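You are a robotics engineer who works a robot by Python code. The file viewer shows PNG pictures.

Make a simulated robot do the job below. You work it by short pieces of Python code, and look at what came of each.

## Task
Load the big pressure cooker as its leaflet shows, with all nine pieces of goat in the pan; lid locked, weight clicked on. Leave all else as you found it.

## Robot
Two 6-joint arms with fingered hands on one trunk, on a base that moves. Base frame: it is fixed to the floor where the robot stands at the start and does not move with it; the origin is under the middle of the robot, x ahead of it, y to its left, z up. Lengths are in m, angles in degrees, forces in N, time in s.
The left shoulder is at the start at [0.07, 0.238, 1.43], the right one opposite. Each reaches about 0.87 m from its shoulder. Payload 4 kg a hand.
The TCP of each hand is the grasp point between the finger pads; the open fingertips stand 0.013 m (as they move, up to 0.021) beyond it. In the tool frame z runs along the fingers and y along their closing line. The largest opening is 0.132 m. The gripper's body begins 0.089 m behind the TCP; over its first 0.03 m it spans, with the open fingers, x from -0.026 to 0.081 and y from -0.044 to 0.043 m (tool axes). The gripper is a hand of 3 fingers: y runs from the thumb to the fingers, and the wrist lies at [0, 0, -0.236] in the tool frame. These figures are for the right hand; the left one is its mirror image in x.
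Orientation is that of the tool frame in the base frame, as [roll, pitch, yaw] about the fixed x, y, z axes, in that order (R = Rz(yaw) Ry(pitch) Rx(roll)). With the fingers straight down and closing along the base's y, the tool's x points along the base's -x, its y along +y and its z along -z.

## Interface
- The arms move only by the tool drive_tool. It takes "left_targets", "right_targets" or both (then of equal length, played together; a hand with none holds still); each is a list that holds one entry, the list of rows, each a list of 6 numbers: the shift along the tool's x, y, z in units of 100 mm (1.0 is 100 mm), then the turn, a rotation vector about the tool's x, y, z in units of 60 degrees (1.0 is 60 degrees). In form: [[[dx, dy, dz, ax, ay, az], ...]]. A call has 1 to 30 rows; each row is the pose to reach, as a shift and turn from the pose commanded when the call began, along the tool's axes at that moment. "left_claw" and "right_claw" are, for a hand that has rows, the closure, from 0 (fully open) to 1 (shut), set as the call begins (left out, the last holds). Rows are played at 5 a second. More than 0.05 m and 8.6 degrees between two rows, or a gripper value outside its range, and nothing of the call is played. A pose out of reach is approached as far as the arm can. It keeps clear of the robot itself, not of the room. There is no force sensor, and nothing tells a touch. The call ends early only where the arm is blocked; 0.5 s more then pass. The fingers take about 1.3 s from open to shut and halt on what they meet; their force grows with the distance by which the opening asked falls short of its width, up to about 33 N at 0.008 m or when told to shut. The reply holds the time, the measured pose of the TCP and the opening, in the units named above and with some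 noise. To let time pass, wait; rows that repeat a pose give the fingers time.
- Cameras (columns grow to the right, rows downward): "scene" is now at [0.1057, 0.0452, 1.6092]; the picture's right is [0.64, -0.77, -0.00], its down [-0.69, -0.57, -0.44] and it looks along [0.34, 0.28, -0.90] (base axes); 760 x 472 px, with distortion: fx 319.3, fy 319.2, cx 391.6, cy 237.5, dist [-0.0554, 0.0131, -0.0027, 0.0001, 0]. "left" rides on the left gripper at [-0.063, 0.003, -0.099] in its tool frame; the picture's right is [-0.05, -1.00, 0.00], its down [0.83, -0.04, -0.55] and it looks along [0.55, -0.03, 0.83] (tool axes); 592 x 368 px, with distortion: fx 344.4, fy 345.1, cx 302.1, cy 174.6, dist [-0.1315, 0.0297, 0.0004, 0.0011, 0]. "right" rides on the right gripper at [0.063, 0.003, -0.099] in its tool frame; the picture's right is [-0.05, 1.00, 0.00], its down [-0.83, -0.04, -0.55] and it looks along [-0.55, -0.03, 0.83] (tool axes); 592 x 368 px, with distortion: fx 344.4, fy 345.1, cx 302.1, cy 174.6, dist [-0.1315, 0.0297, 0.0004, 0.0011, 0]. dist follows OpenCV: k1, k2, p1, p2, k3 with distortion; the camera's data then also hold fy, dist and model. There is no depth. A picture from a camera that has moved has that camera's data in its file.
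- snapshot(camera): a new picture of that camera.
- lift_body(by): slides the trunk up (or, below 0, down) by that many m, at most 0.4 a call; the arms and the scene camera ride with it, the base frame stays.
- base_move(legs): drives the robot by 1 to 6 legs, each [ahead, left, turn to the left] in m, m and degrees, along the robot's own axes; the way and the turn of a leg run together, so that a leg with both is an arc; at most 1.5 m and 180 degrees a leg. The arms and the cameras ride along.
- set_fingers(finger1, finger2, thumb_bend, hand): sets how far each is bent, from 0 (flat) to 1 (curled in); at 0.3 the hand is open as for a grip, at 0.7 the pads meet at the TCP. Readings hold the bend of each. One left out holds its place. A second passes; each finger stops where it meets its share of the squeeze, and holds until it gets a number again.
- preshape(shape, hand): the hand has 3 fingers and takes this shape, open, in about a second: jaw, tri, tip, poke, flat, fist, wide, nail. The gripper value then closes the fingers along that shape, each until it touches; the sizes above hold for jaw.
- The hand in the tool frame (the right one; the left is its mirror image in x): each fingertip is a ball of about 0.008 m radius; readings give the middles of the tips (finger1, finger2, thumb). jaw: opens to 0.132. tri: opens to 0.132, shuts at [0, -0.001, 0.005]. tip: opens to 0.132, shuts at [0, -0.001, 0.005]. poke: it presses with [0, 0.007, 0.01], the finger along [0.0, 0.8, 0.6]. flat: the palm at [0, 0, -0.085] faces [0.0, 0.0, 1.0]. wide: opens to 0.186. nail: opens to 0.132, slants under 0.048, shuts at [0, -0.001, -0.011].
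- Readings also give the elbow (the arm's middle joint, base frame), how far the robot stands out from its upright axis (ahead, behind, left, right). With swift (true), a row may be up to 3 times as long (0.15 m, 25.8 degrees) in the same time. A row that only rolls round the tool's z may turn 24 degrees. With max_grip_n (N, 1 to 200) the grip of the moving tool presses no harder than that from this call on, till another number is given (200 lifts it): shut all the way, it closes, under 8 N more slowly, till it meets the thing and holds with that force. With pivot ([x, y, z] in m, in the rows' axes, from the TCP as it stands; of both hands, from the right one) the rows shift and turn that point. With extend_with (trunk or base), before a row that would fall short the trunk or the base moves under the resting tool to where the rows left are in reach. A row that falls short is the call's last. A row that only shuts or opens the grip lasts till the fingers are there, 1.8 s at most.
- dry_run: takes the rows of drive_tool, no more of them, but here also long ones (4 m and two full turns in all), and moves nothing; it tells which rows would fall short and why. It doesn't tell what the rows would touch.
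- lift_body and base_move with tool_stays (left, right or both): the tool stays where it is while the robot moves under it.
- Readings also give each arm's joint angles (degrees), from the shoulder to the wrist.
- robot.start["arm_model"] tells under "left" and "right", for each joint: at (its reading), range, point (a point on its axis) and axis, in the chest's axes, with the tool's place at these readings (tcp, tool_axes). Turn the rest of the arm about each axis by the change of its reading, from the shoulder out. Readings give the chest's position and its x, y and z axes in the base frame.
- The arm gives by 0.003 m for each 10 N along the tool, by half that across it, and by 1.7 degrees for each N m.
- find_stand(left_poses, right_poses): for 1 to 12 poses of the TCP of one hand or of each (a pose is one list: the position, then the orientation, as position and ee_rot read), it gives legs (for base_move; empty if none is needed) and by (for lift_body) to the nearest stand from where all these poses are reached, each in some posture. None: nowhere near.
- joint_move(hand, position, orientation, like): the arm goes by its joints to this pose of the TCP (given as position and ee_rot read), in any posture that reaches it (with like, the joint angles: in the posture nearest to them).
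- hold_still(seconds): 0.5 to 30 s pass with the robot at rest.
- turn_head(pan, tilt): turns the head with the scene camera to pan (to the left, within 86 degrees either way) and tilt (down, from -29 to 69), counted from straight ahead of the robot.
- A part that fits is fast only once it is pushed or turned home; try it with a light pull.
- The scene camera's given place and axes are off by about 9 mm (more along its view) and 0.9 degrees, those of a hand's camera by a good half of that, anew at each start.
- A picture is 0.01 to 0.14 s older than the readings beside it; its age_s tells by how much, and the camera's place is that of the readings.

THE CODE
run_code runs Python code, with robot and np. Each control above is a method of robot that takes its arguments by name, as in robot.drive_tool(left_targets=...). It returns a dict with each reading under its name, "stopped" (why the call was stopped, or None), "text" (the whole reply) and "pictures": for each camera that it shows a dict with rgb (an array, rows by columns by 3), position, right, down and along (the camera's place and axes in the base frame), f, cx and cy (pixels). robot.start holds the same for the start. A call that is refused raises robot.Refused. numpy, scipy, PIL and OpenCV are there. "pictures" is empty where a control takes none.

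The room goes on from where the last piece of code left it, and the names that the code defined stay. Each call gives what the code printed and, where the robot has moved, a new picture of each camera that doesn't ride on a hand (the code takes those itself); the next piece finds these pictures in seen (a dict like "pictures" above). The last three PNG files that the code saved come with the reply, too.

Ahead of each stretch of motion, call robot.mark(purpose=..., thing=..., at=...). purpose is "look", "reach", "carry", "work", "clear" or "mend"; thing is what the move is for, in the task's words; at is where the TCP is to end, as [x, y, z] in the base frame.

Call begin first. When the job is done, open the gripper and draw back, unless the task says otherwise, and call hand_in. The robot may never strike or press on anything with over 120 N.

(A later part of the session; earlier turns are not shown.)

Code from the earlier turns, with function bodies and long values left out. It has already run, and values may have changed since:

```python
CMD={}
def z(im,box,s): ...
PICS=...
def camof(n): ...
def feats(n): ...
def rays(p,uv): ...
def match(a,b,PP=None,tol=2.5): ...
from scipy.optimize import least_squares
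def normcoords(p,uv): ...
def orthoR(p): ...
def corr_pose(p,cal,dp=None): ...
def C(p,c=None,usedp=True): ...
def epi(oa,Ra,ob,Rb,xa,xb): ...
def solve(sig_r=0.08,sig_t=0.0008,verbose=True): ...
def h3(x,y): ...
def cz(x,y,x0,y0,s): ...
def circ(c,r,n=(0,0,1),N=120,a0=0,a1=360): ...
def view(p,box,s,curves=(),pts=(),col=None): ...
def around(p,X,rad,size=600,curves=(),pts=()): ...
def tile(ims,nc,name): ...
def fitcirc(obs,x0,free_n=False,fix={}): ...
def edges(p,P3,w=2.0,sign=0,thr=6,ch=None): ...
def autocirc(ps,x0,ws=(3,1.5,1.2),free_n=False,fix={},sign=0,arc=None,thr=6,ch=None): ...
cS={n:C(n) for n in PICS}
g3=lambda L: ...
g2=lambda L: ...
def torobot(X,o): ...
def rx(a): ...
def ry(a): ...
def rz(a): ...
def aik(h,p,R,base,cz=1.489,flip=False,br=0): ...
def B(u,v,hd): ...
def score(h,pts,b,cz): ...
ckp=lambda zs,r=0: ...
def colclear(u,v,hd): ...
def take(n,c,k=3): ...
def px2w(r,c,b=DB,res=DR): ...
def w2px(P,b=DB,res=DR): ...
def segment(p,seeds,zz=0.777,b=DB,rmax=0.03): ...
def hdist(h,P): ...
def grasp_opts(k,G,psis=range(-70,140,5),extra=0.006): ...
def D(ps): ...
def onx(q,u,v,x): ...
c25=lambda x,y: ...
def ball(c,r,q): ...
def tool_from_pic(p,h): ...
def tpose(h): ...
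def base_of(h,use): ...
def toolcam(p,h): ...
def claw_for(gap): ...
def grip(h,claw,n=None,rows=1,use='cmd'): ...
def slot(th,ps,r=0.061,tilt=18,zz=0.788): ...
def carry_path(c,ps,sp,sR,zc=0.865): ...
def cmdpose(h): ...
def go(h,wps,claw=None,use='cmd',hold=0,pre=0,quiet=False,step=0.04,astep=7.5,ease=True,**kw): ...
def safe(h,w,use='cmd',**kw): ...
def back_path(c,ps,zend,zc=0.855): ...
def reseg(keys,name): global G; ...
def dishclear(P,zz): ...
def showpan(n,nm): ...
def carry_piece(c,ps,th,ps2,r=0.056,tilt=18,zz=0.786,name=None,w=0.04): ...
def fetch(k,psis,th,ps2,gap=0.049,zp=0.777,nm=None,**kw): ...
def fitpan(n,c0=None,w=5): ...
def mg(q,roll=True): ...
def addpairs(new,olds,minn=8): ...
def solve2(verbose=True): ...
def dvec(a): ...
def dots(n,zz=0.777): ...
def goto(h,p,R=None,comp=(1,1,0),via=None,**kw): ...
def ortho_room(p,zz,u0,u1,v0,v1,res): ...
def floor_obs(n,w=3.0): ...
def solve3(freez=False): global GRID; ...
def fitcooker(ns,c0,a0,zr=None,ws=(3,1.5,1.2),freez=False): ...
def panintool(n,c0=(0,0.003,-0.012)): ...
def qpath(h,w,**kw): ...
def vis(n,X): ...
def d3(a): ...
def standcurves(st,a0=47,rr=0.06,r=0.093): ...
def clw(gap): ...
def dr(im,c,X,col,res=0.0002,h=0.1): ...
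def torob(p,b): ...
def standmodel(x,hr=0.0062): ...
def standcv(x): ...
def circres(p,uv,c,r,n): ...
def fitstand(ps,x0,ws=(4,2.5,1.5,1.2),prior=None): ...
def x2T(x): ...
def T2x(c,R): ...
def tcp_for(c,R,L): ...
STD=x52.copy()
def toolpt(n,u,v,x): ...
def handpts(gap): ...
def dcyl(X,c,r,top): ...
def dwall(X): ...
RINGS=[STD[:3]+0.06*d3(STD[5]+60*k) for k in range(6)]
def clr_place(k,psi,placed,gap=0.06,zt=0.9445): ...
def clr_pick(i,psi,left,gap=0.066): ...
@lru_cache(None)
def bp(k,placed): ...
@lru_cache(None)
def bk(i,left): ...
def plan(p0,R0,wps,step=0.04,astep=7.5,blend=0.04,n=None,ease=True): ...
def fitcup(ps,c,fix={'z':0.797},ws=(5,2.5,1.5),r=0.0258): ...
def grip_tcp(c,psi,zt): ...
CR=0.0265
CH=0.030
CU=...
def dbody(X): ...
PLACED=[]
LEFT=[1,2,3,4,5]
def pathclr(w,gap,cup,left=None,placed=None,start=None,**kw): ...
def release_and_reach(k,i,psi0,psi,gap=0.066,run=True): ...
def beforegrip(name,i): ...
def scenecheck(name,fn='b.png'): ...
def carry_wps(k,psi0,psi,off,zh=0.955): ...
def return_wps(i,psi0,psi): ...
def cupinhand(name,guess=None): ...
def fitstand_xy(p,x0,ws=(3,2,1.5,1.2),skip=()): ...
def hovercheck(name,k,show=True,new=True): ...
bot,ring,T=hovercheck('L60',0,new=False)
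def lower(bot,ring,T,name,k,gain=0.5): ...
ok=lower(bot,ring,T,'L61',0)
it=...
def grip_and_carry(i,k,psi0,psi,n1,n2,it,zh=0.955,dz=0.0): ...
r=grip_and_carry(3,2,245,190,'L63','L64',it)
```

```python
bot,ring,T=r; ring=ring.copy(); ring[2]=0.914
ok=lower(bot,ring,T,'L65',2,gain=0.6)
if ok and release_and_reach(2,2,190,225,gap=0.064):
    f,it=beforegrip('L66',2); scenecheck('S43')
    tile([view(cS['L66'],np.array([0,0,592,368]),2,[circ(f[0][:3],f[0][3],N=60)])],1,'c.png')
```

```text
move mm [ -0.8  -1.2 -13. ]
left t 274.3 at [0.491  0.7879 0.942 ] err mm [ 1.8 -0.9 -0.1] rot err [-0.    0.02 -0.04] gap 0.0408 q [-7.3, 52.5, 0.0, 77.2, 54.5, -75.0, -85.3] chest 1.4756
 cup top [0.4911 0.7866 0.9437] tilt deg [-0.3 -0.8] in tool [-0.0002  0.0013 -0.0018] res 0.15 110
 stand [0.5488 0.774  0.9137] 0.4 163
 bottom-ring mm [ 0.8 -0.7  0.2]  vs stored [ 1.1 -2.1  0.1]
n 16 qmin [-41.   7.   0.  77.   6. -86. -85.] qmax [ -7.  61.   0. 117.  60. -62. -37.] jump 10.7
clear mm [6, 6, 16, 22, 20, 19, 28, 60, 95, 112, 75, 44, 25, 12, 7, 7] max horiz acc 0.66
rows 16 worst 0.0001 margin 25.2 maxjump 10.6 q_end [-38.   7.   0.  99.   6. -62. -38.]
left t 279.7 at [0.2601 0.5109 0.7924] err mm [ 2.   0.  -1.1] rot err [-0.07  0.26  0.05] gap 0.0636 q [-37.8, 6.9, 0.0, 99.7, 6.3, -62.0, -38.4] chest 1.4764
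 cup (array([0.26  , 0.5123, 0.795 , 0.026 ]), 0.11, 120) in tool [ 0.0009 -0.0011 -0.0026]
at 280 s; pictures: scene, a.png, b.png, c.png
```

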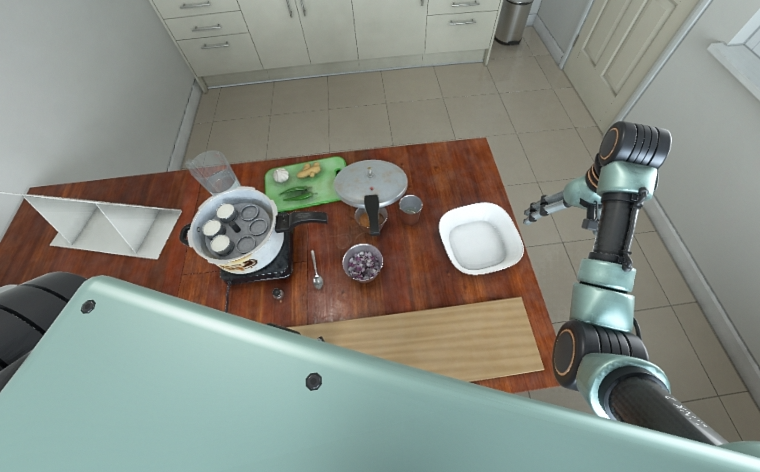

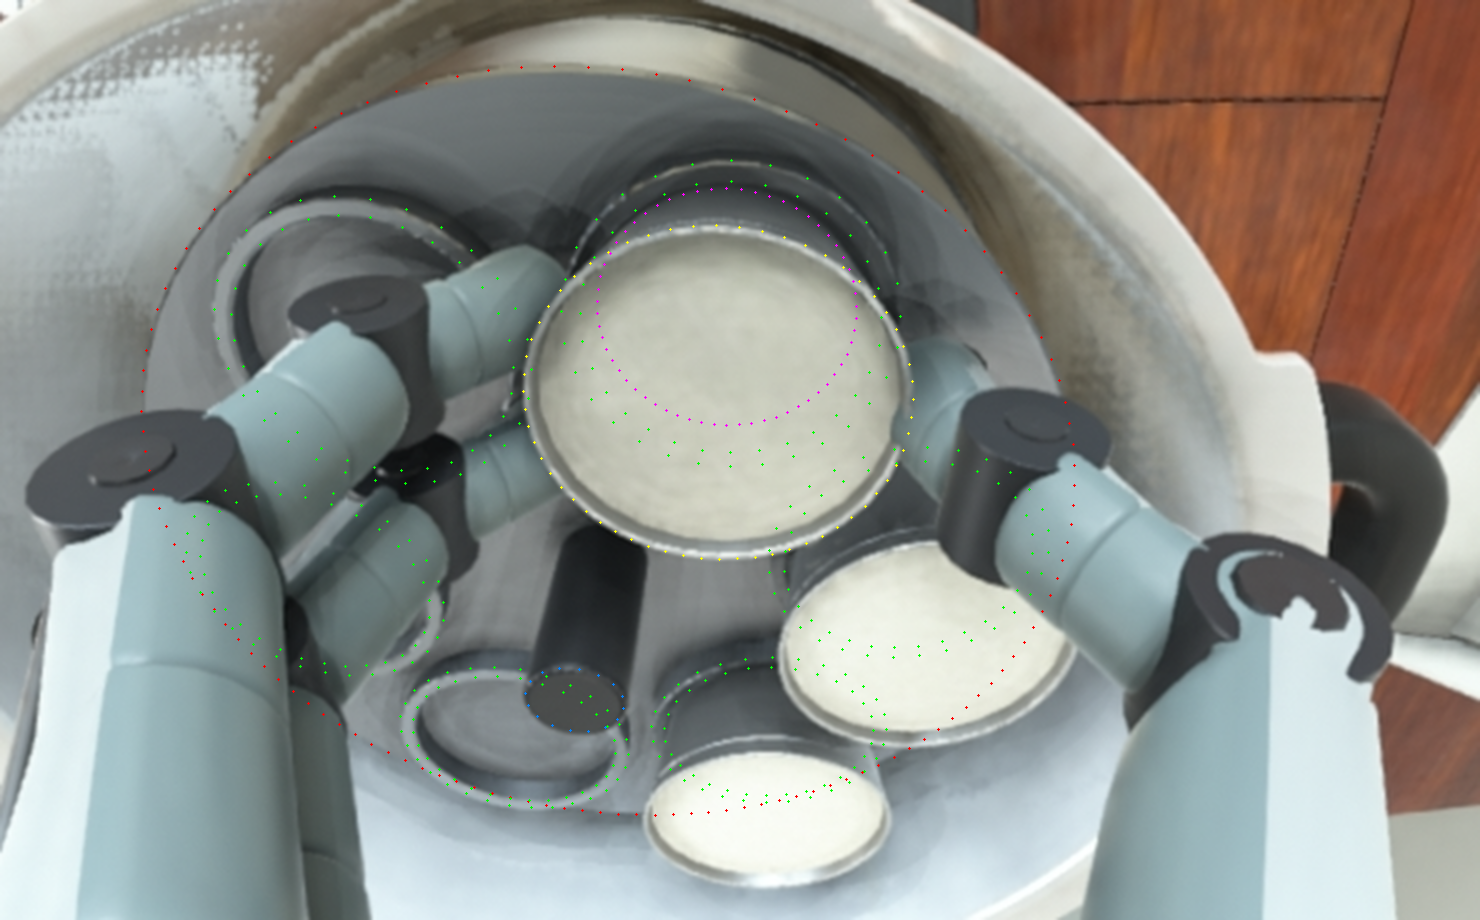

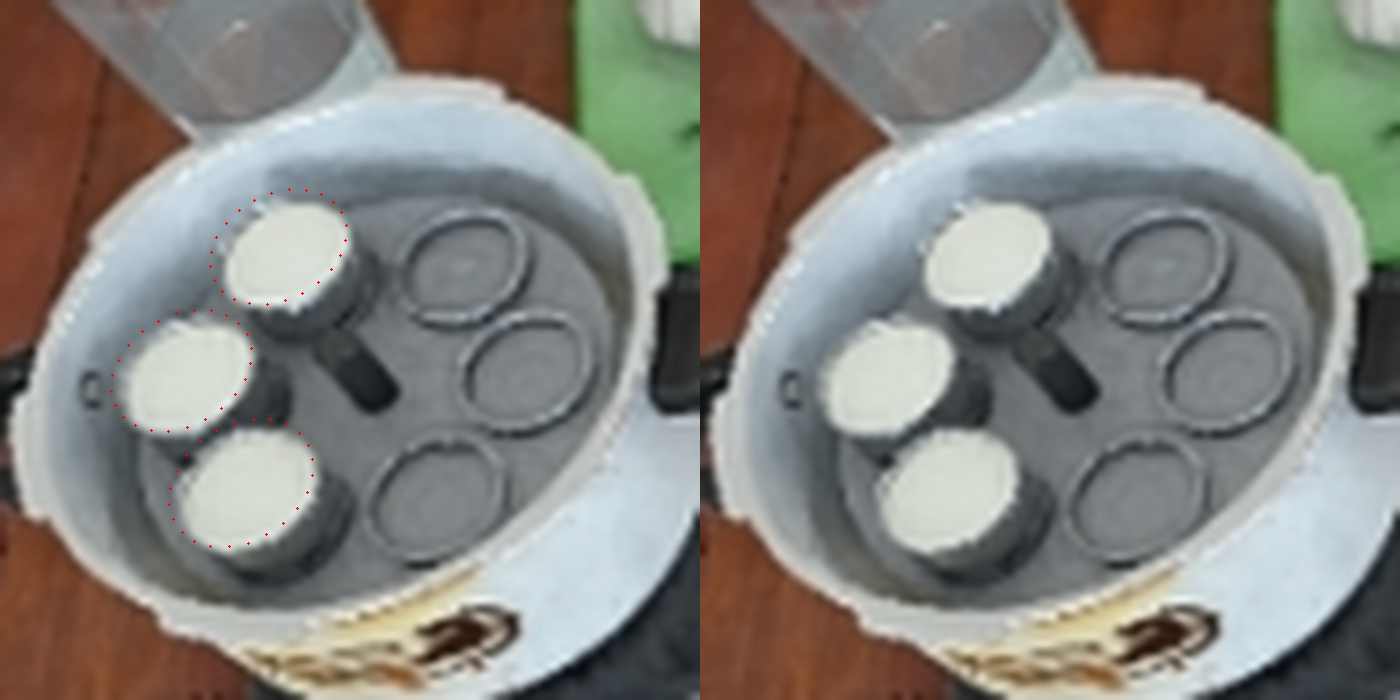

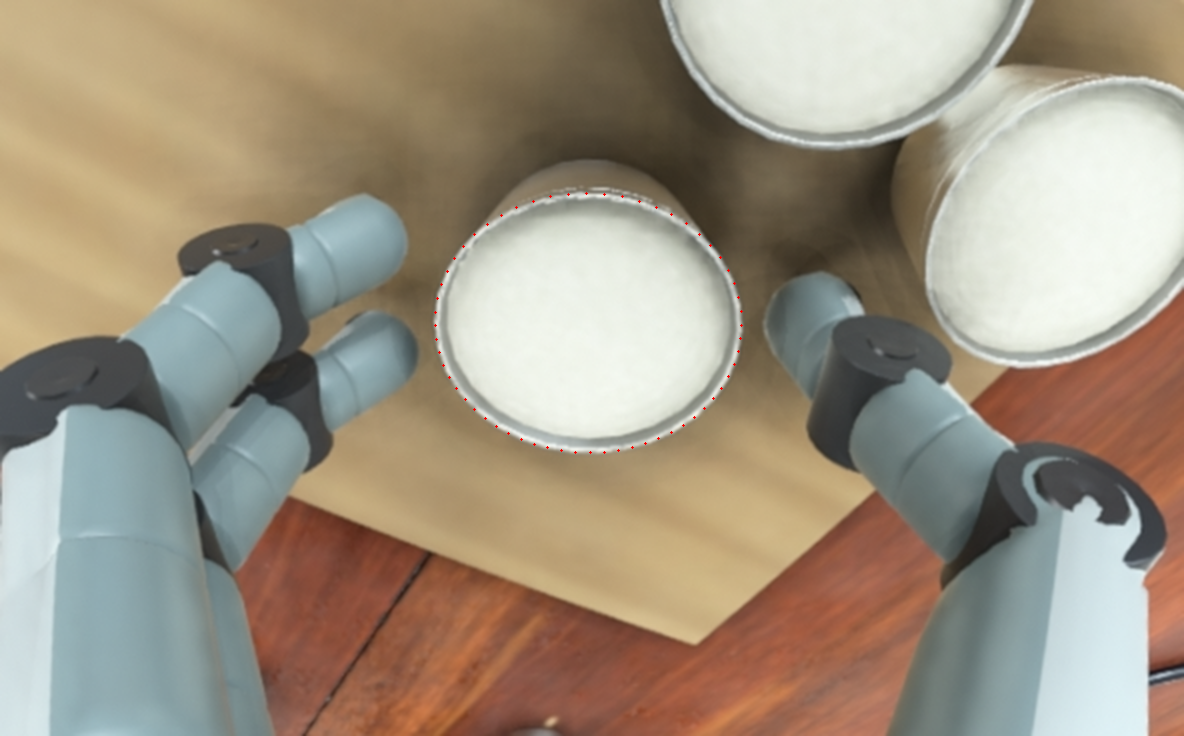

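```python
for i in (4,5):
    f2=fitcup([cS['L66']],[*CU[i],0.795],fix={'z':0.7938,'r':0.0264},ws=(10,5,1.5)); print(i,f2)
    if f2[2]>25: CU[i]=f2[0][:2]-[0.0007,0.0007]
r=grip_and_carry(2,3,225,250,'L67','L68',it)
```

```text
4 (array([0.1937, 0.4923, 0.7938, 0.0264]), 0.18, 43)
5 (array([0.1864, 0.5525, 0.7938, 0.0264]), 0.18, 84)
left t 281.0 at [0.2599 0.5108 0.7938] err mm [ 1.9 -1.   0.3] rot err [-0.04  0.25  0.02] gap 0.0416 q [-37.9, 7.1, 0.0, 99.7, 6.5, -61.9, -38.4] chest 1.4764
 cup top [0.2604 0.5116 0.795 ] tilt deg [-0.2 -0. ] in tool [ 0.0009 -0.0002 -0.0012] res 0.17 120
n 18 qmin [-40.   7.   0.  84.   6. -85. -38.] qmax [ -4.  55.   0. 118.  54. -62.  -5.] jump 6.8
clear mm [15, 17, 21, 30, 55, 89, 123, 108, 80, 52, 22, 17, 18, 16, 16, 13, 13, 13] max horiz acc 0.29
rows 17 worst 0.0001 margin 25.2 maxjump 7.0 q_end [ -4.  47.   0.  84.  47. -82. -19.]
left t 285.6 at [0.5076 0.7311 0.955 ] err mm [ 0.9  0.5 -0. ] rot err [-0.11 -0.01  0.05] gap 0.0404 q [-5.4, 47.8, 0.0, 85.5, 48.2, -81.5, -18.1] chest 1.4761
 cup top [0.5084 0.7319 0.9567] tilt deg [-0.4 -0.7] in tool [ 0.001   0.0005 -0.0017] res 0.11 108
 stand [0.5481 0.7751 0.9135] 0.33 118
 bottom-ring mm [ 1.6  0.8 13.4]  vs stored [ 1.1  0.5 13.1]
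at 286 s; pictures: scene, a.png
```

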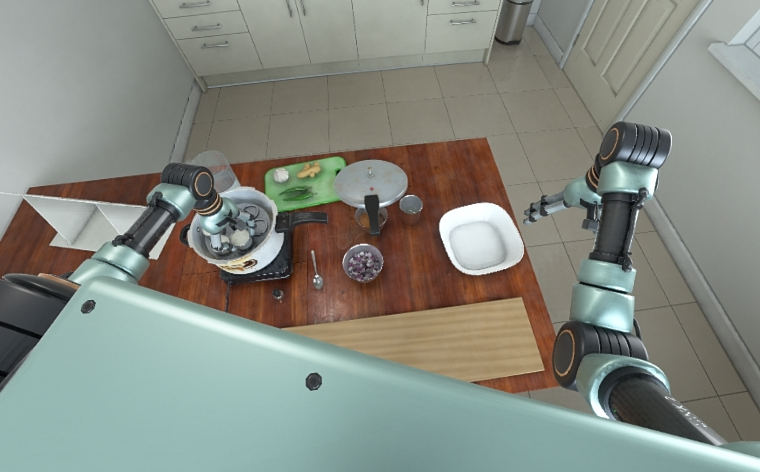

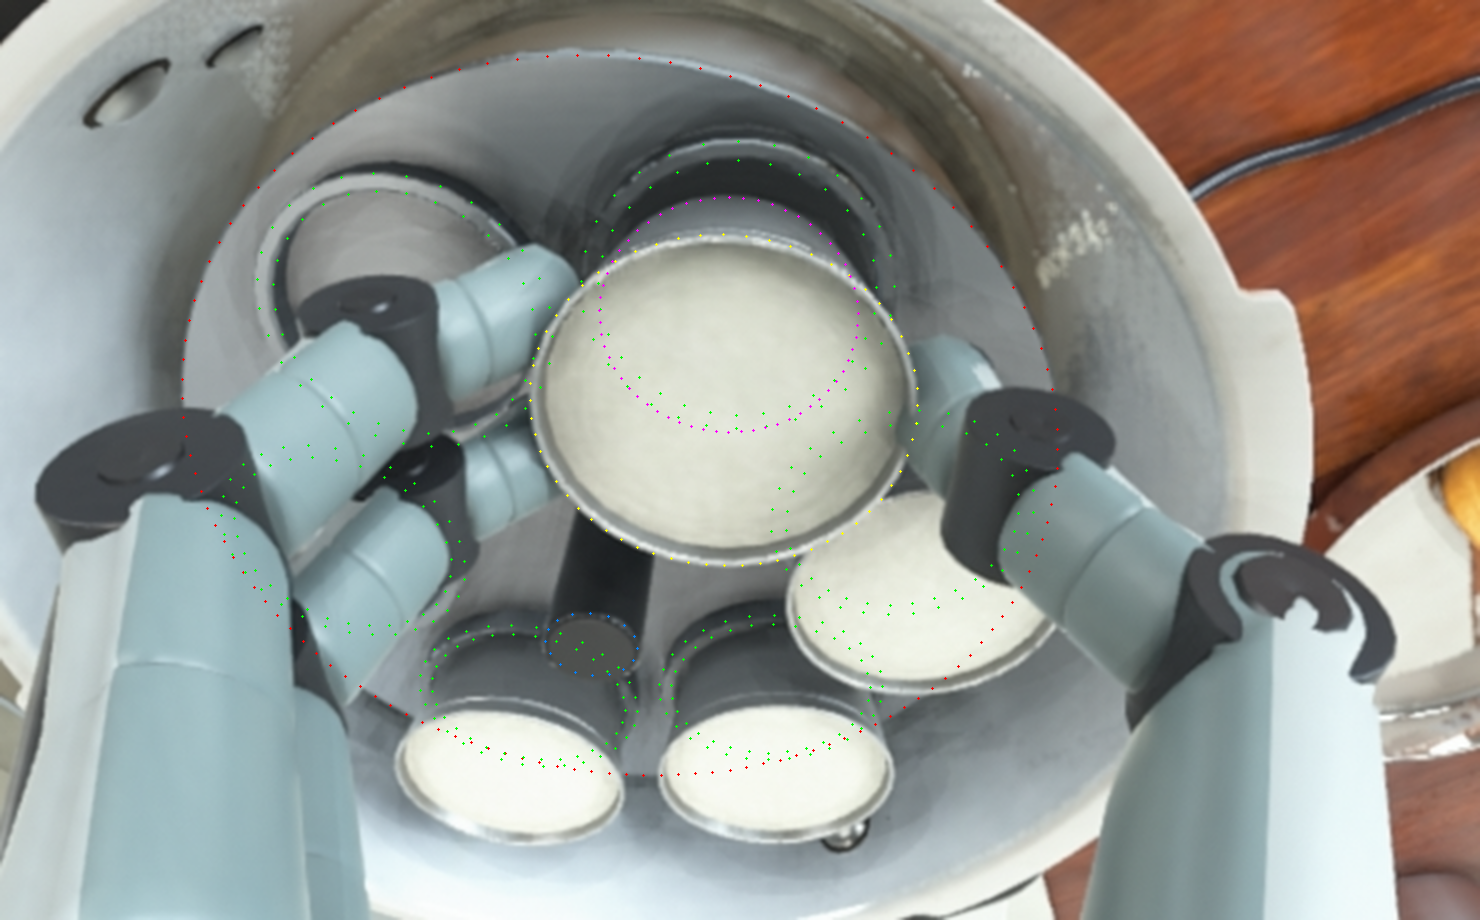

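```python
bot,ring,T=r
ok=lower(bot,ring,T,'L69',3,gain=0.6)
if ok and release_and_reach(3,4,250,145,gap=0.064):
    f,it=beforegrip('L70',4); scenecheck('S44')
    tile([view(cS['L70'],np.array([0,0,592,368]),2,[circ(f[0][:3],f[0][3],N=60)])],1,'c.png')
```

```text
move mm [ -1.1  -0.5 -13.7]
left t 286.7 at [0.5066 0.7307 0.9415] err mm [1.  0.7 0.2] rot err [-0.18 -0.04  0.08] gap 0.0404 q [-4.9, 45.9, 0.0, 83.5, 46.7, -80.5, -19.5] chest 1.4761
 cup top [0.5074 0.7315 0.9433] tilt deg [-0.3 -0.7] in tool [ 0.001   0.0005 -0.0018] res 0.1 115
 stand [0.5489 0.7751 0.9129] 0.33 109
 bottom-ring mm [-0.2  0.5  0.7]  vs stored [ 0.1  0.2 -0.3]
n 21 qmin [ -50.    2.    0.   83.    2.  -86. -119.] qmax [ -4.  53.   0. 120.  52. -55. -16.] jump 10.0
clear mm [6, 6, 16, 21, 20, 20, 34, 57, 76, 94, 114, 133, 114, 87, 66, 51, 37, 25, 12, 6, 6] max horiz acc 0.44
rows 21 worst 0.0001 margin 15.5 maxjump 9.9 q_end [ -47.    2.    0.  102.    2.  -55. -119.]
left t 293.2 at [0.1951 0.492  0.7952] err mm [ 1.5 -0.4  1.7] rot err [ 0.06  0.27 -0.07] gap 0.0634 q [-46.9, 2.6, 0.0, 102.4, 2.2, -55.7, -119.1] chest 1.4746
 cup (array([0.1944, 0.4909, 0.795 , 0.0258]), 0.46, 52) in tool [0.     0.0012 0.0002]
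at 293 s; pictures: scene, a.png, b.png, c.png
```

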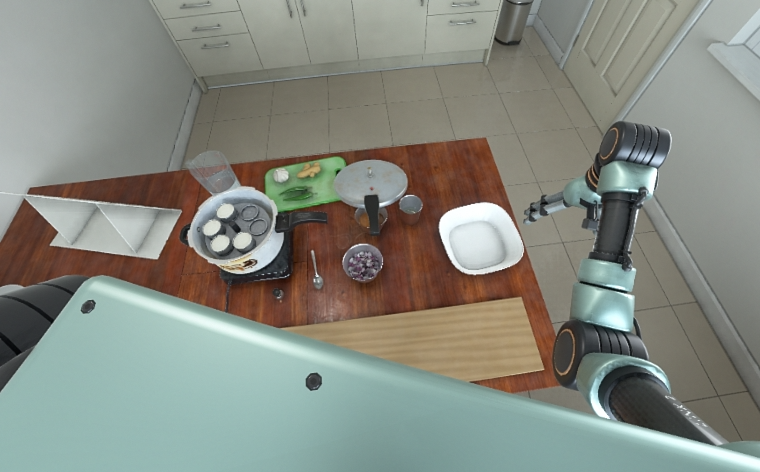

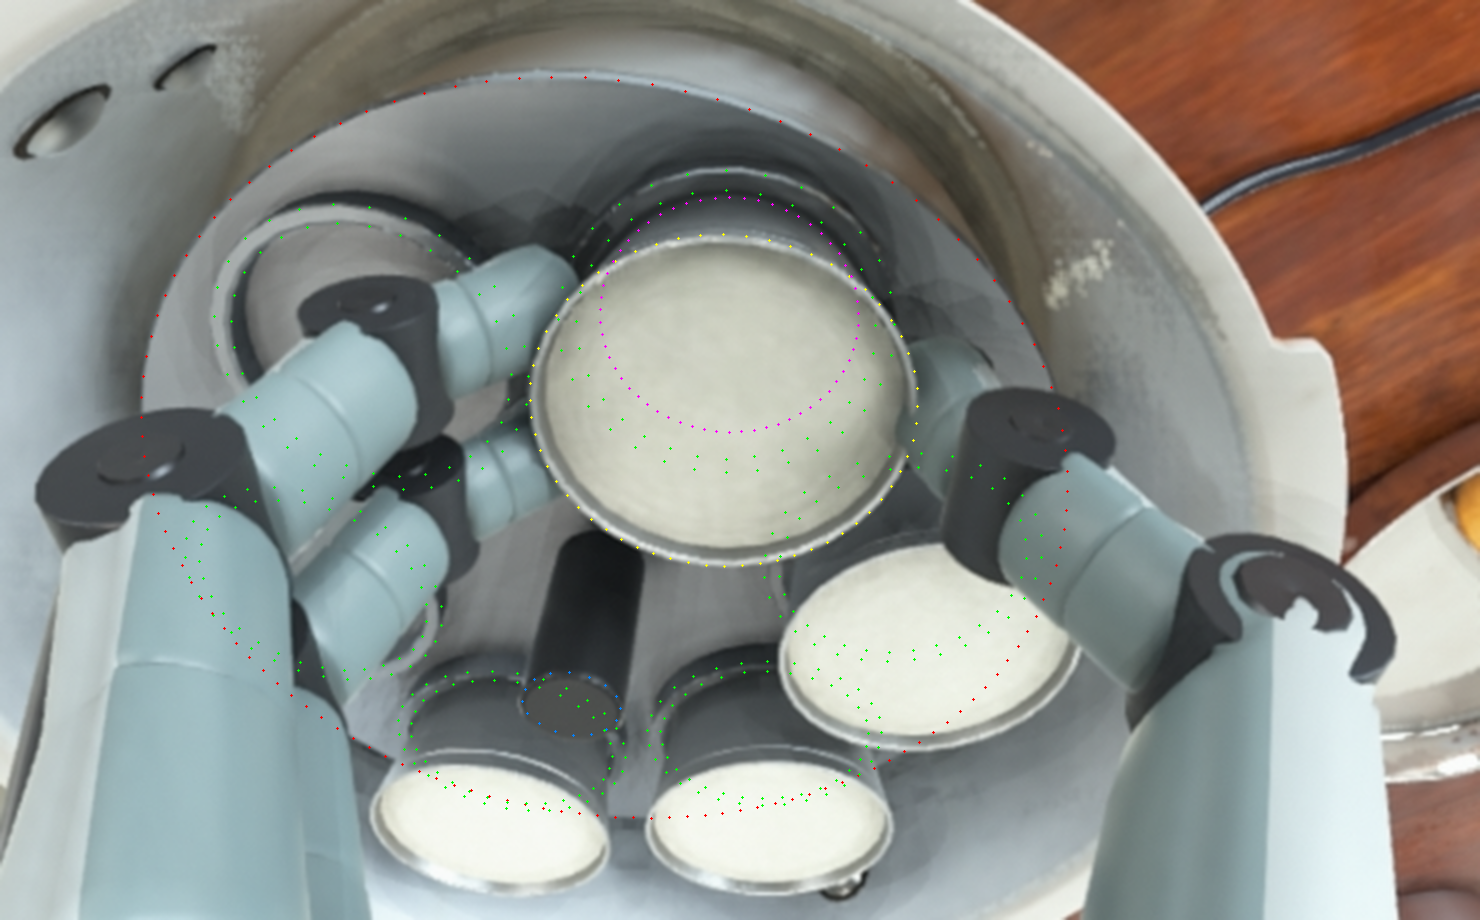

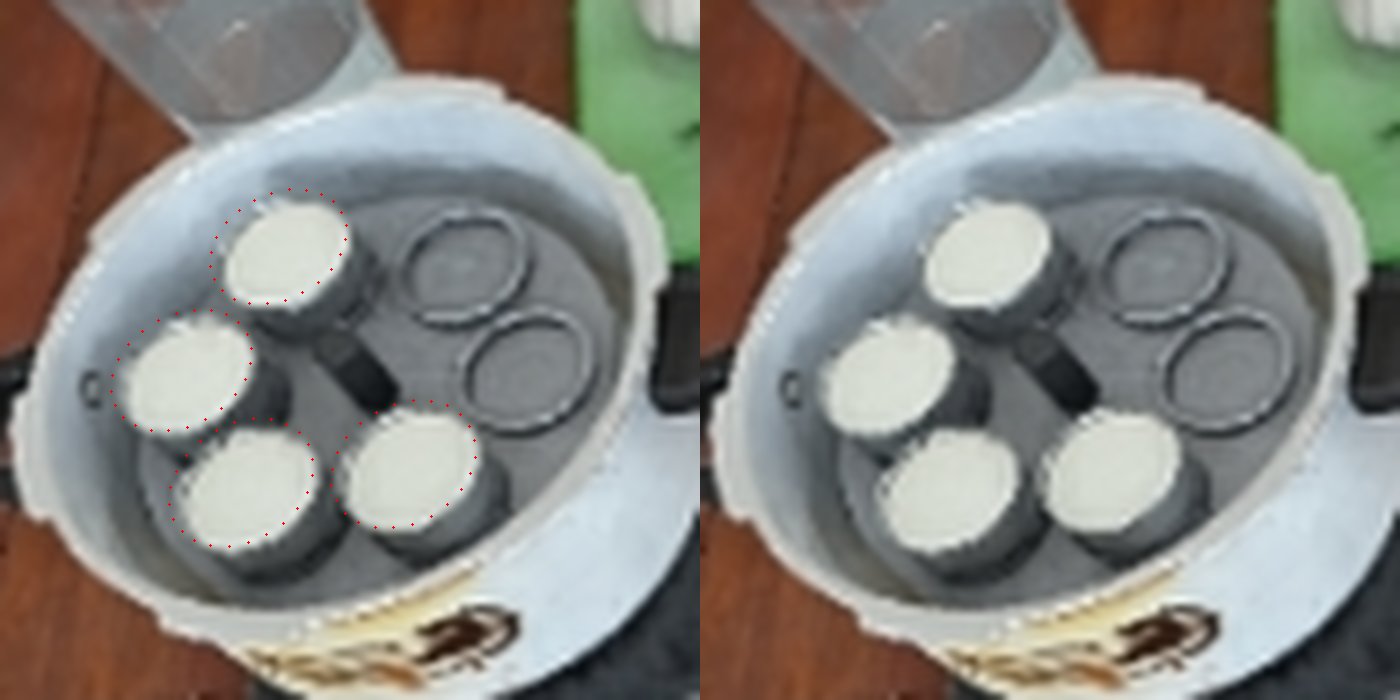

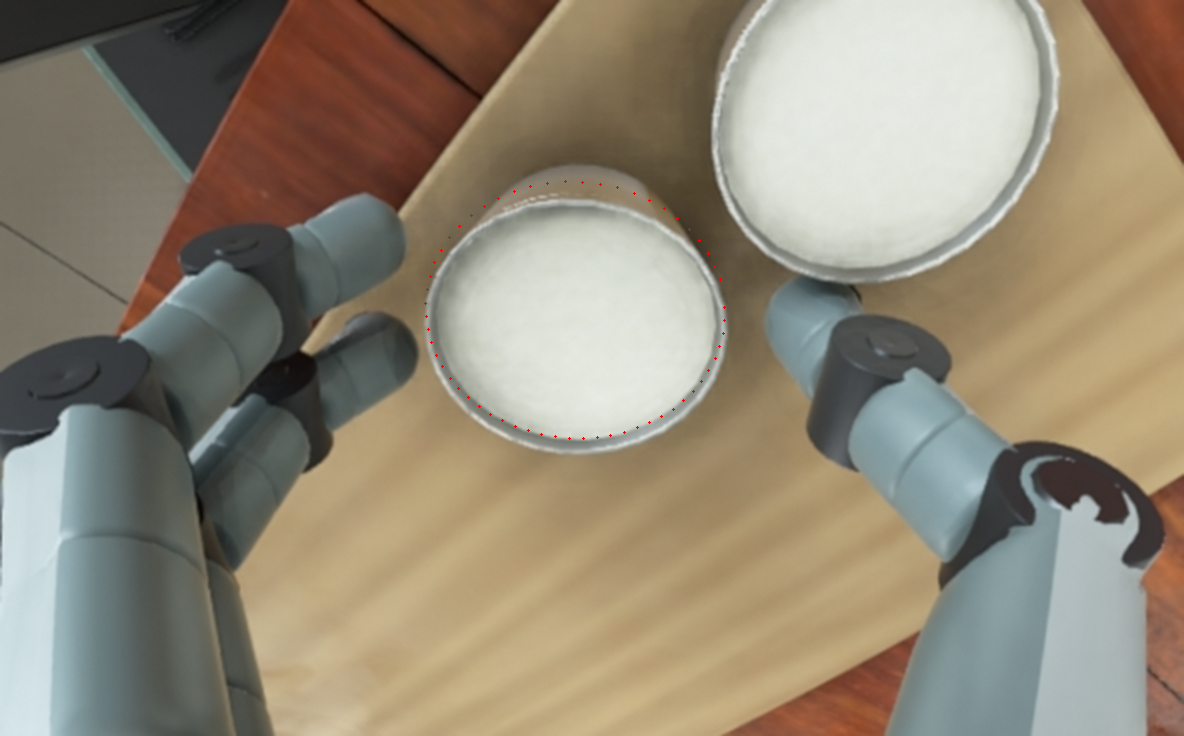

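```python
def cupinhand(name,guess=None,gxs=(-0.0008,0.0003,0.0014,0.003),gzs=(-0.003,-0.0015,0.001)):
    T=tool_from_pic(PICS[name],'left'); res=[]
    for gx in gxs:
      for gz in gzs:
        g=T[0]+T[1]@np.array([gx,0.0004,gz])
        try: x,m,N=autocirc([cS[name]],(*g,CR,0,0),ws=(2.5,1.5,1.2),fix={'r':CR},free_n=True,sign=-1,ch=2,thr=10); res.append((N/(m+0.1),x,m,N))
        except Exception: pass
    _,x,m,N=max(res,key=lambda r:r[0])
    n=np.array([x[4],x[5],1]); n/=np.linalg.norm(n)
    print(' cup top',x[:3].round(4),'tilt deg',np.degrees(x[4:6]).round(1),'in tool',(T[1].T@(x[:3]-T[0])).round(4),'res',m,N)
    return x[:3],n,T
ct,cn,T=cupinhand('L70',gxs=(0.002,0.003,0.004),gzs=(0,0.002)); it=T[1].T@(ct-T[0])
f2=fitcup([cS['L70']],[CU[5][0]+0.002,CU[5][1]-0.002,ct[2]],fix={'z':ct[2],'r':0.0264},ws=(8,4,1.5)); print(f2)
if abs(it[0])<0.005 and abs(it[1])<0.004:
    r=grip_and_carry(4,5,145,150,'L71','L72',it,dz=-max(0,it[2]+0.0012)*0.7)
```

```text
cup top [0.1974 0.489  0.7948] tilt deg [ 0.1 -0.1] in tool [0.0036 0.0011 0.0004] res 0.18 119
(array([0.1902, 0.5495, 0.7948, 0.0264]), 0.19, 88)
left t 294.5 at [0.195  0.4913 0.7939] err mm [-0.   0.6  1.5] rot err [ 0.06  0.32 -0.09] gap 0.0411 q [-46.6, 2.3, 0.0, 102.1, 2.0, -55.7, -119.2] chest 1.4746
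 cup top [0.1966 0.4898 0.7946] tilt deg [-0.2  0.4] in tool [ 0.0022  0.0003 -0.0007] res 0.19 119
n 22 qmin [ -49.    2.    0.   53.    2.  -92. -136.] qmax [ 24.  50.   0. 122.  48. -56. -97.] jump 9.7
clear mm [9, 10, 12, 13, 28, 50, 77, 109, 100, 79, 57, 35, 17, 17, 19, 29, 28, 26, 13, 10, 10, 9] max horiz acc 0.29
rows 20 worst 0.0001 margin 15.9 maxjump 11.4 q_end [  25.   37.    0.   52.   33.  -83. -137.]
left t 299.8 at [0.6061 0.7631 0.9547] err mm [ 0.9 -0.6 -0.3] rot err [ 0.12 -0.05 -0.11] gap 0.0415 q [22.7, 37.3, 0.0, 55.0, 34.2, -83.6, -135.3] chest 1.4757
 cup top [0.6078 0.7613 0.9566] tilt deg [-0.1 -0.7] in tool [ 0.0024  0.0007 -0.0019] res 0.11 93
 stand [0.5491 0.7745 0.9147] 0.36 50
 bottom-ring mm [ 0.3  0.9 11.8]  vs stored [ 0.8 -0.1 13. ]
at 300 s; pictures: scene, a.png
```

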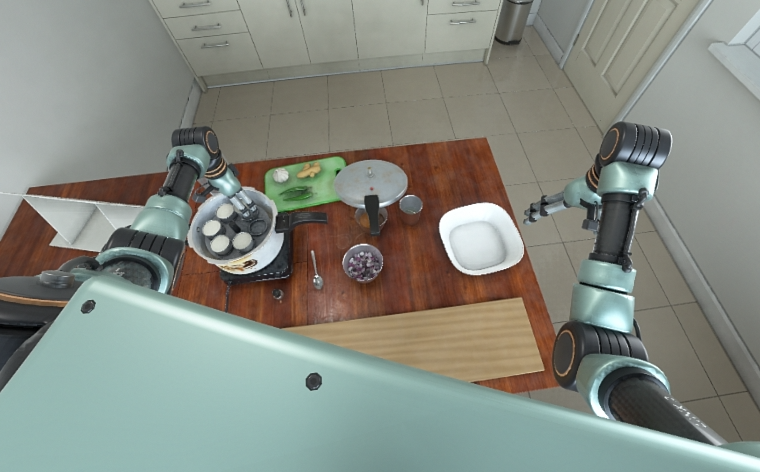

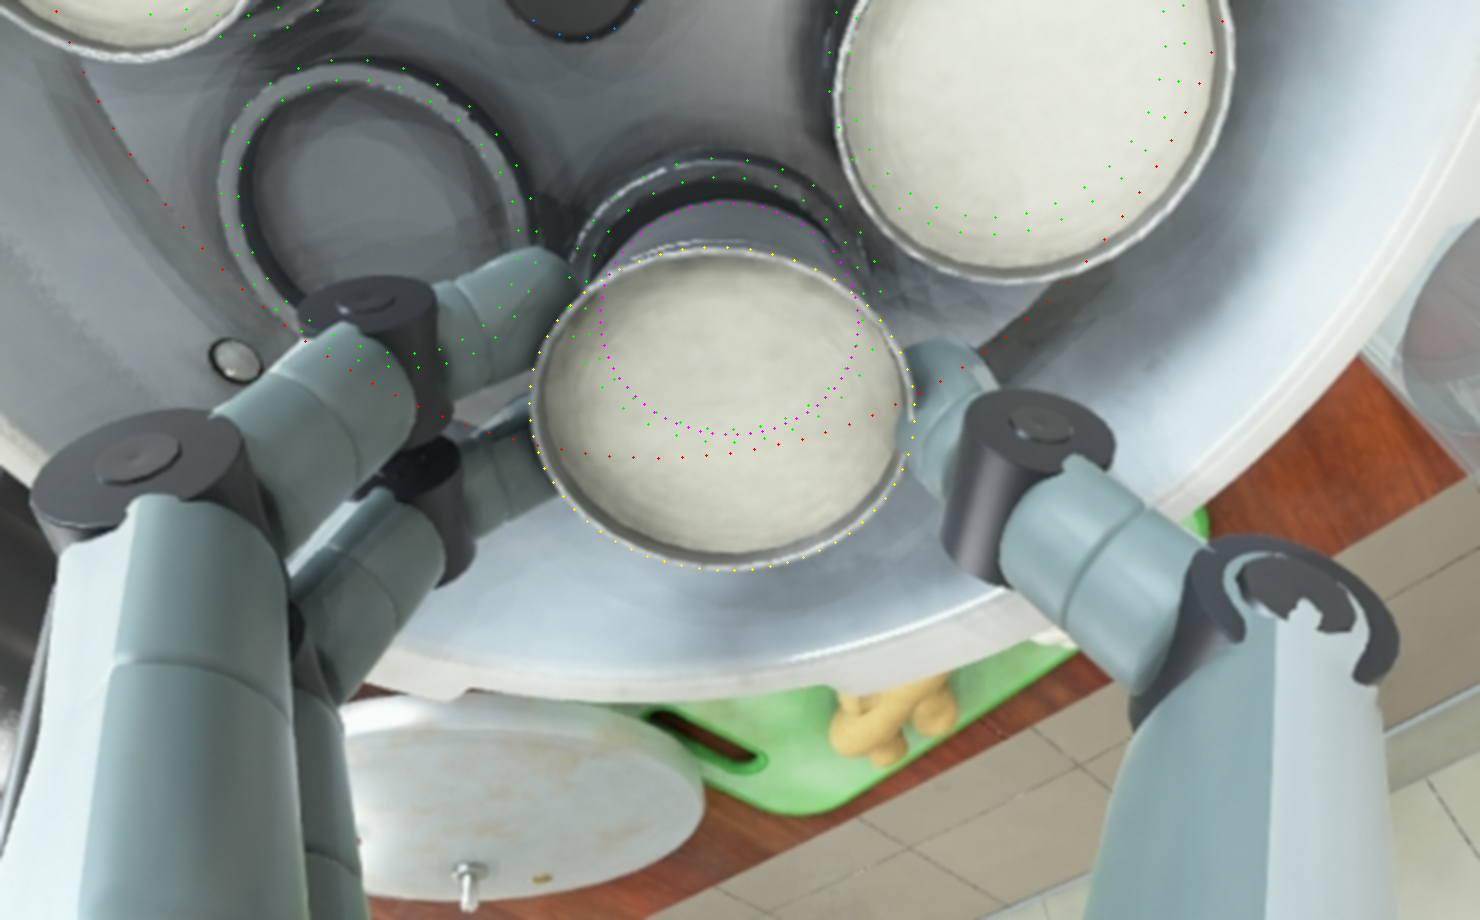

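```python
bot,ring,T=r; ring=ring.copy(); ring[2]=0.914
CU[5]=np.array([0.188,0.5507])
for ps in range(175,225,5): print(ps,[round(clr_place(4,ps,(3,5),gap=g,zt=0.9425)*1000,1) for g in (0.043,0.052,0.057)])
ok=lower(bot,ring,T,'L73',5,gain=0.6)
if ok and release_and_reach(5,5,150,190,gap=0.064):
    take('L74','left'); ct,cn,T=cupinhand('L74',gxs=(-0.003,-0.0015,0,0.0015,0.003),gzs=(-0.002,0,0.002)); it=T[1].T@(ct-T[0]); scenecheck('S45')
    tile([view(cS['L74'],np.array([0,0,592,368]),2,[circ(ct,CR,cn,N=60)])],1,'c.png')
```

```text
175 [np.float64(4.7), np.float64(1.8), np.float64(0.2)]
180 [np.float64(4.7), np.float64(1.8), np.float64(0.2)]
185 [np.float64(5.0), np.float64(2.0), np.float64(0.4)]
190 [np.float64(5.4), np.float64(2.3), np.float64(0.7)]
195 [np.float64(5.8), np.float64(2.6), np.float64(0.9)]
200 [np.float64(5.7), np.float64(2.7), np.float64(1.0)]
205 [np.float64(5.3), np.float64(2.3), np.float64(0.6)]
210 [np.float64(4.9), np.float64(1.9), np.float64(0.3)]
215 [np.float64(4.7), np.float64(1.8), np.float64(0.2)]
220 [np.float64(4.7), np.float64(1.8), np.float64(0.3)]
 move mm [  0.3  -1.3 -13. ]
left t 300.9 at [0.6074 0.7613 0.9422] err mm [ 1.9 -1.2  0.2] rot err [-0.02  0.13 -0.1 ] gap 0.0415 q [23.9, 36.1, 0.0, 51.5, 33.0, -81.7, -136.5] chest 1.4757
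 cup top [0.609  0.7595 0.9442] tilt deg [ 0.1 -0.7] in tool [ 0.0023  0.0007 -0.0021] res 0.13 103
 stand [0.5486 0.775  0.9132] 0.3 19
 bottom-ring mm [ 2.  -1.4  0.9]  vs stored [ 2.  -1.8  0.7]
n 18 qmin [ -52.   14.    0.   51.   12.  -90. -137.] qmax [ 25.  47.   0. 119.  45. -52. -67.] jump 12.6
clear mm [6, 6, 15, 28, 20, 20, 18, 16, 37, 67, 103, 98, 65, 41, 25, 12, 7, 7] max horiz acc 0.65
rows 18 worst 0.0001 margin 13.4 maxjump 12.7 q_end [-48.  14.   0. 101.  12. -52. -71.]
left t 306.8 at [0.1885 0.5507 0.7953] err mm [ 0.7 -0.9  1.8] rot err [-0.09  0.13 -0.09] gap 0.0633 q [-48.5, 14.1, 0.0, 101.3, 11.7, -52.6, -71.5] chest 1.4751
 cup top [0.188  0.5495 0.795 ] tilt deg [-0.1  0.1] in tool [-0.0007  0.0012  0.0003] res 0.11 117
at 307 s; pictures: scene, a.png, b.png, c.png
```

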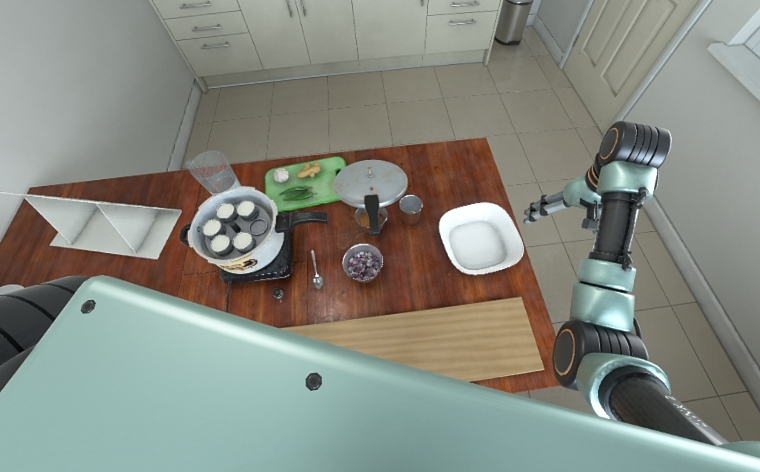

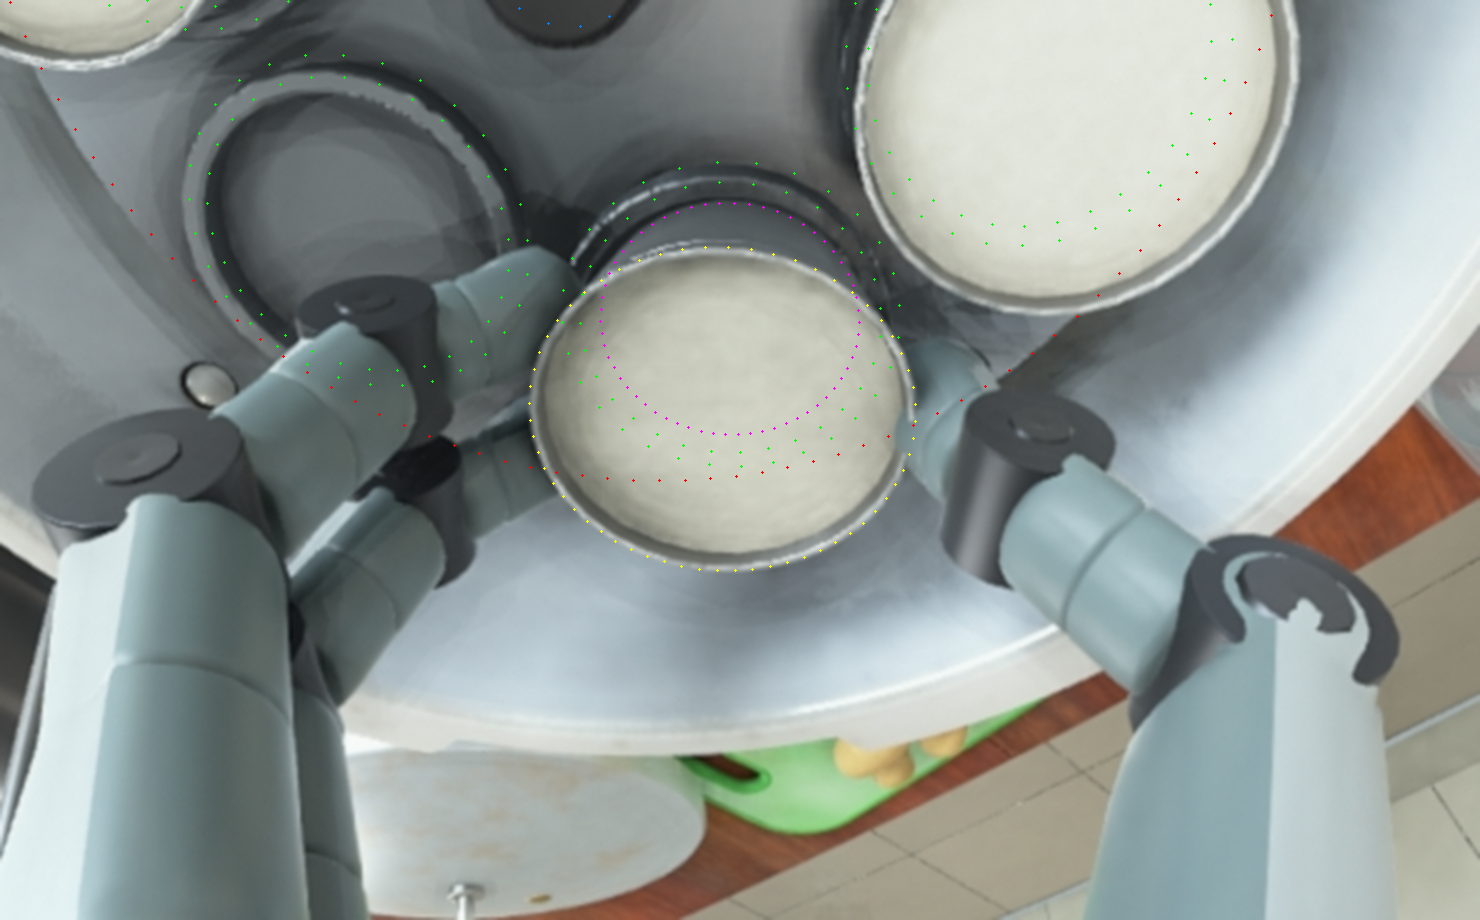

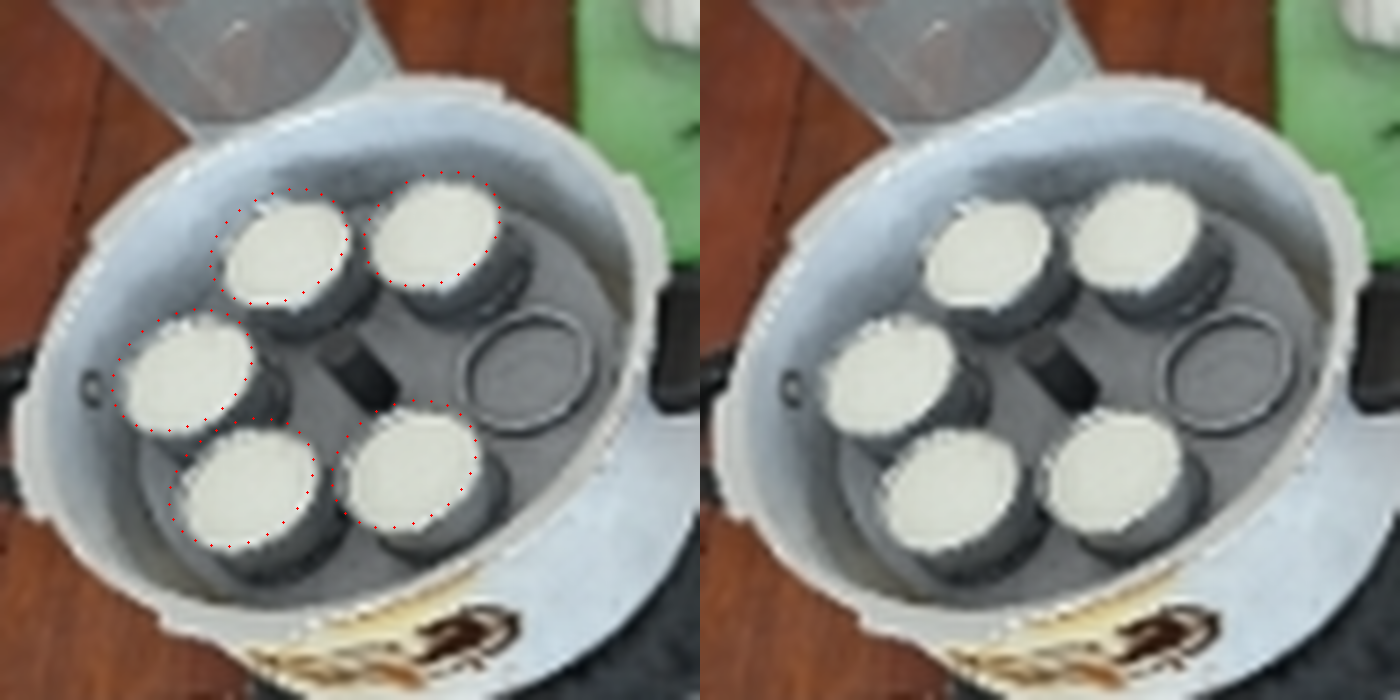

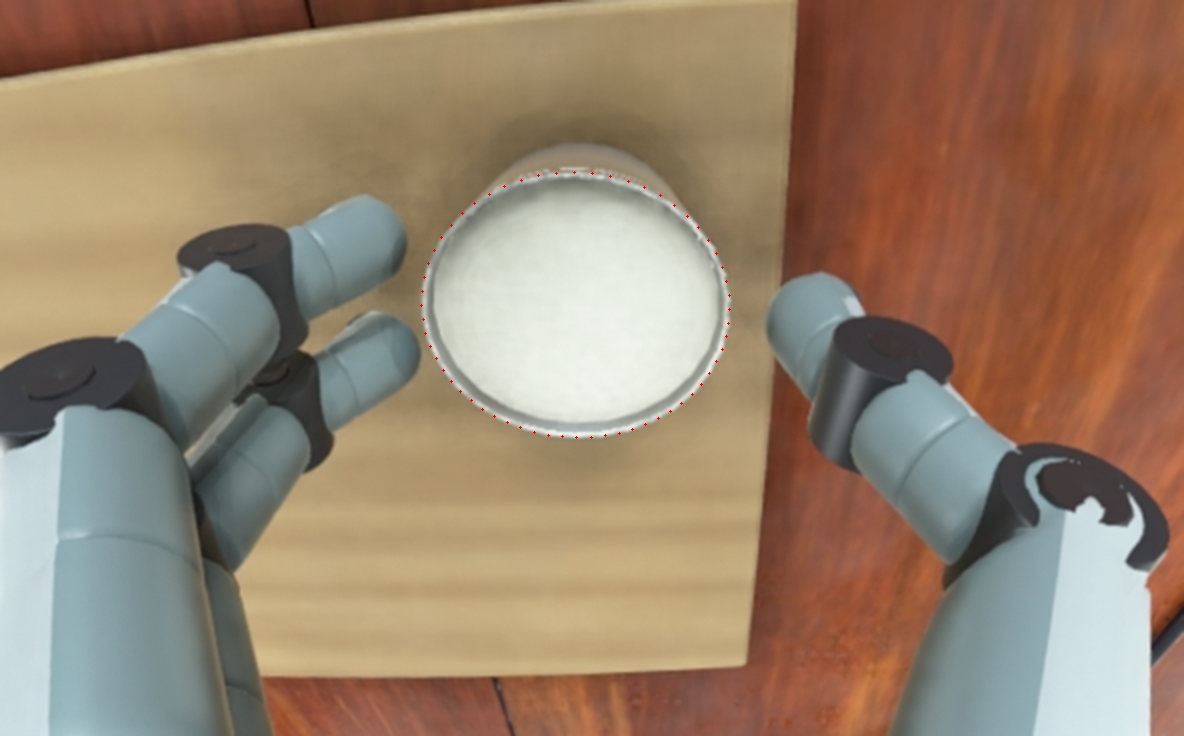

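```python
r=grip_and_carry(5,4,190,197,'L75','L76',it,dz=-0.0006,zh=0.957)
```

```text
left t 308.8 at [0.1884 0.5499 0.7938] err mm [ 0.9 -1.2  0.9] rot err [-0.1   0.22 -0.21] gap 0.0429 q [-48.5, 13.9, 0.0, 101.1, 11.7, -52.3, -71.6] chest 1.4751
 cup top [0.1882 0.5495 0.7949] tilt deg [-0.9 -0.4] in tool [-0.0003  0.0003 -0.001 ] res 0.11 115
n 20 qmin [-52.  14.   0.  73.  12. -92. -78.] qmax [ 10.  50.   0. 121.  48. -53. -49.] jump 8.1
clear mm [275, 275, 269, 255, 231, 200, 168, 138, 109, 83, 56, 28, 17, 19, 19, 23, 15, 12, 12, 11] max horiz acc 0.28
rows 18 worst 0.0001 margin 13.4 maxjump 9.2 q_end [ 10.  38.   0.  73.  38. -87. -78.]
left t 314.0 at [0.5674 0.7181 0.9567] err mm [ 1.9 -0.6 -0.3] rot err [ 0.05  0.12 -0.09] gap 0.0429 q [9.6, 38.6, 0.0, 74.5, 37.9, -87.3, -77.4] chest 1.4756
 cup top [0.5673 0.7178 0.9577] tilt deg [-0.9 -0.5] in tool [-0.0002  0.0003 -0.001 ] res 0.1 107
 stand [0.5491 0.7745 0.9123] 0.39 54
 bottom-ring mm [ 1.3  0.9 15.5]  vs stored [ 1.9  0.  14.1]
at 314 s; pictures: scene, a.png
```

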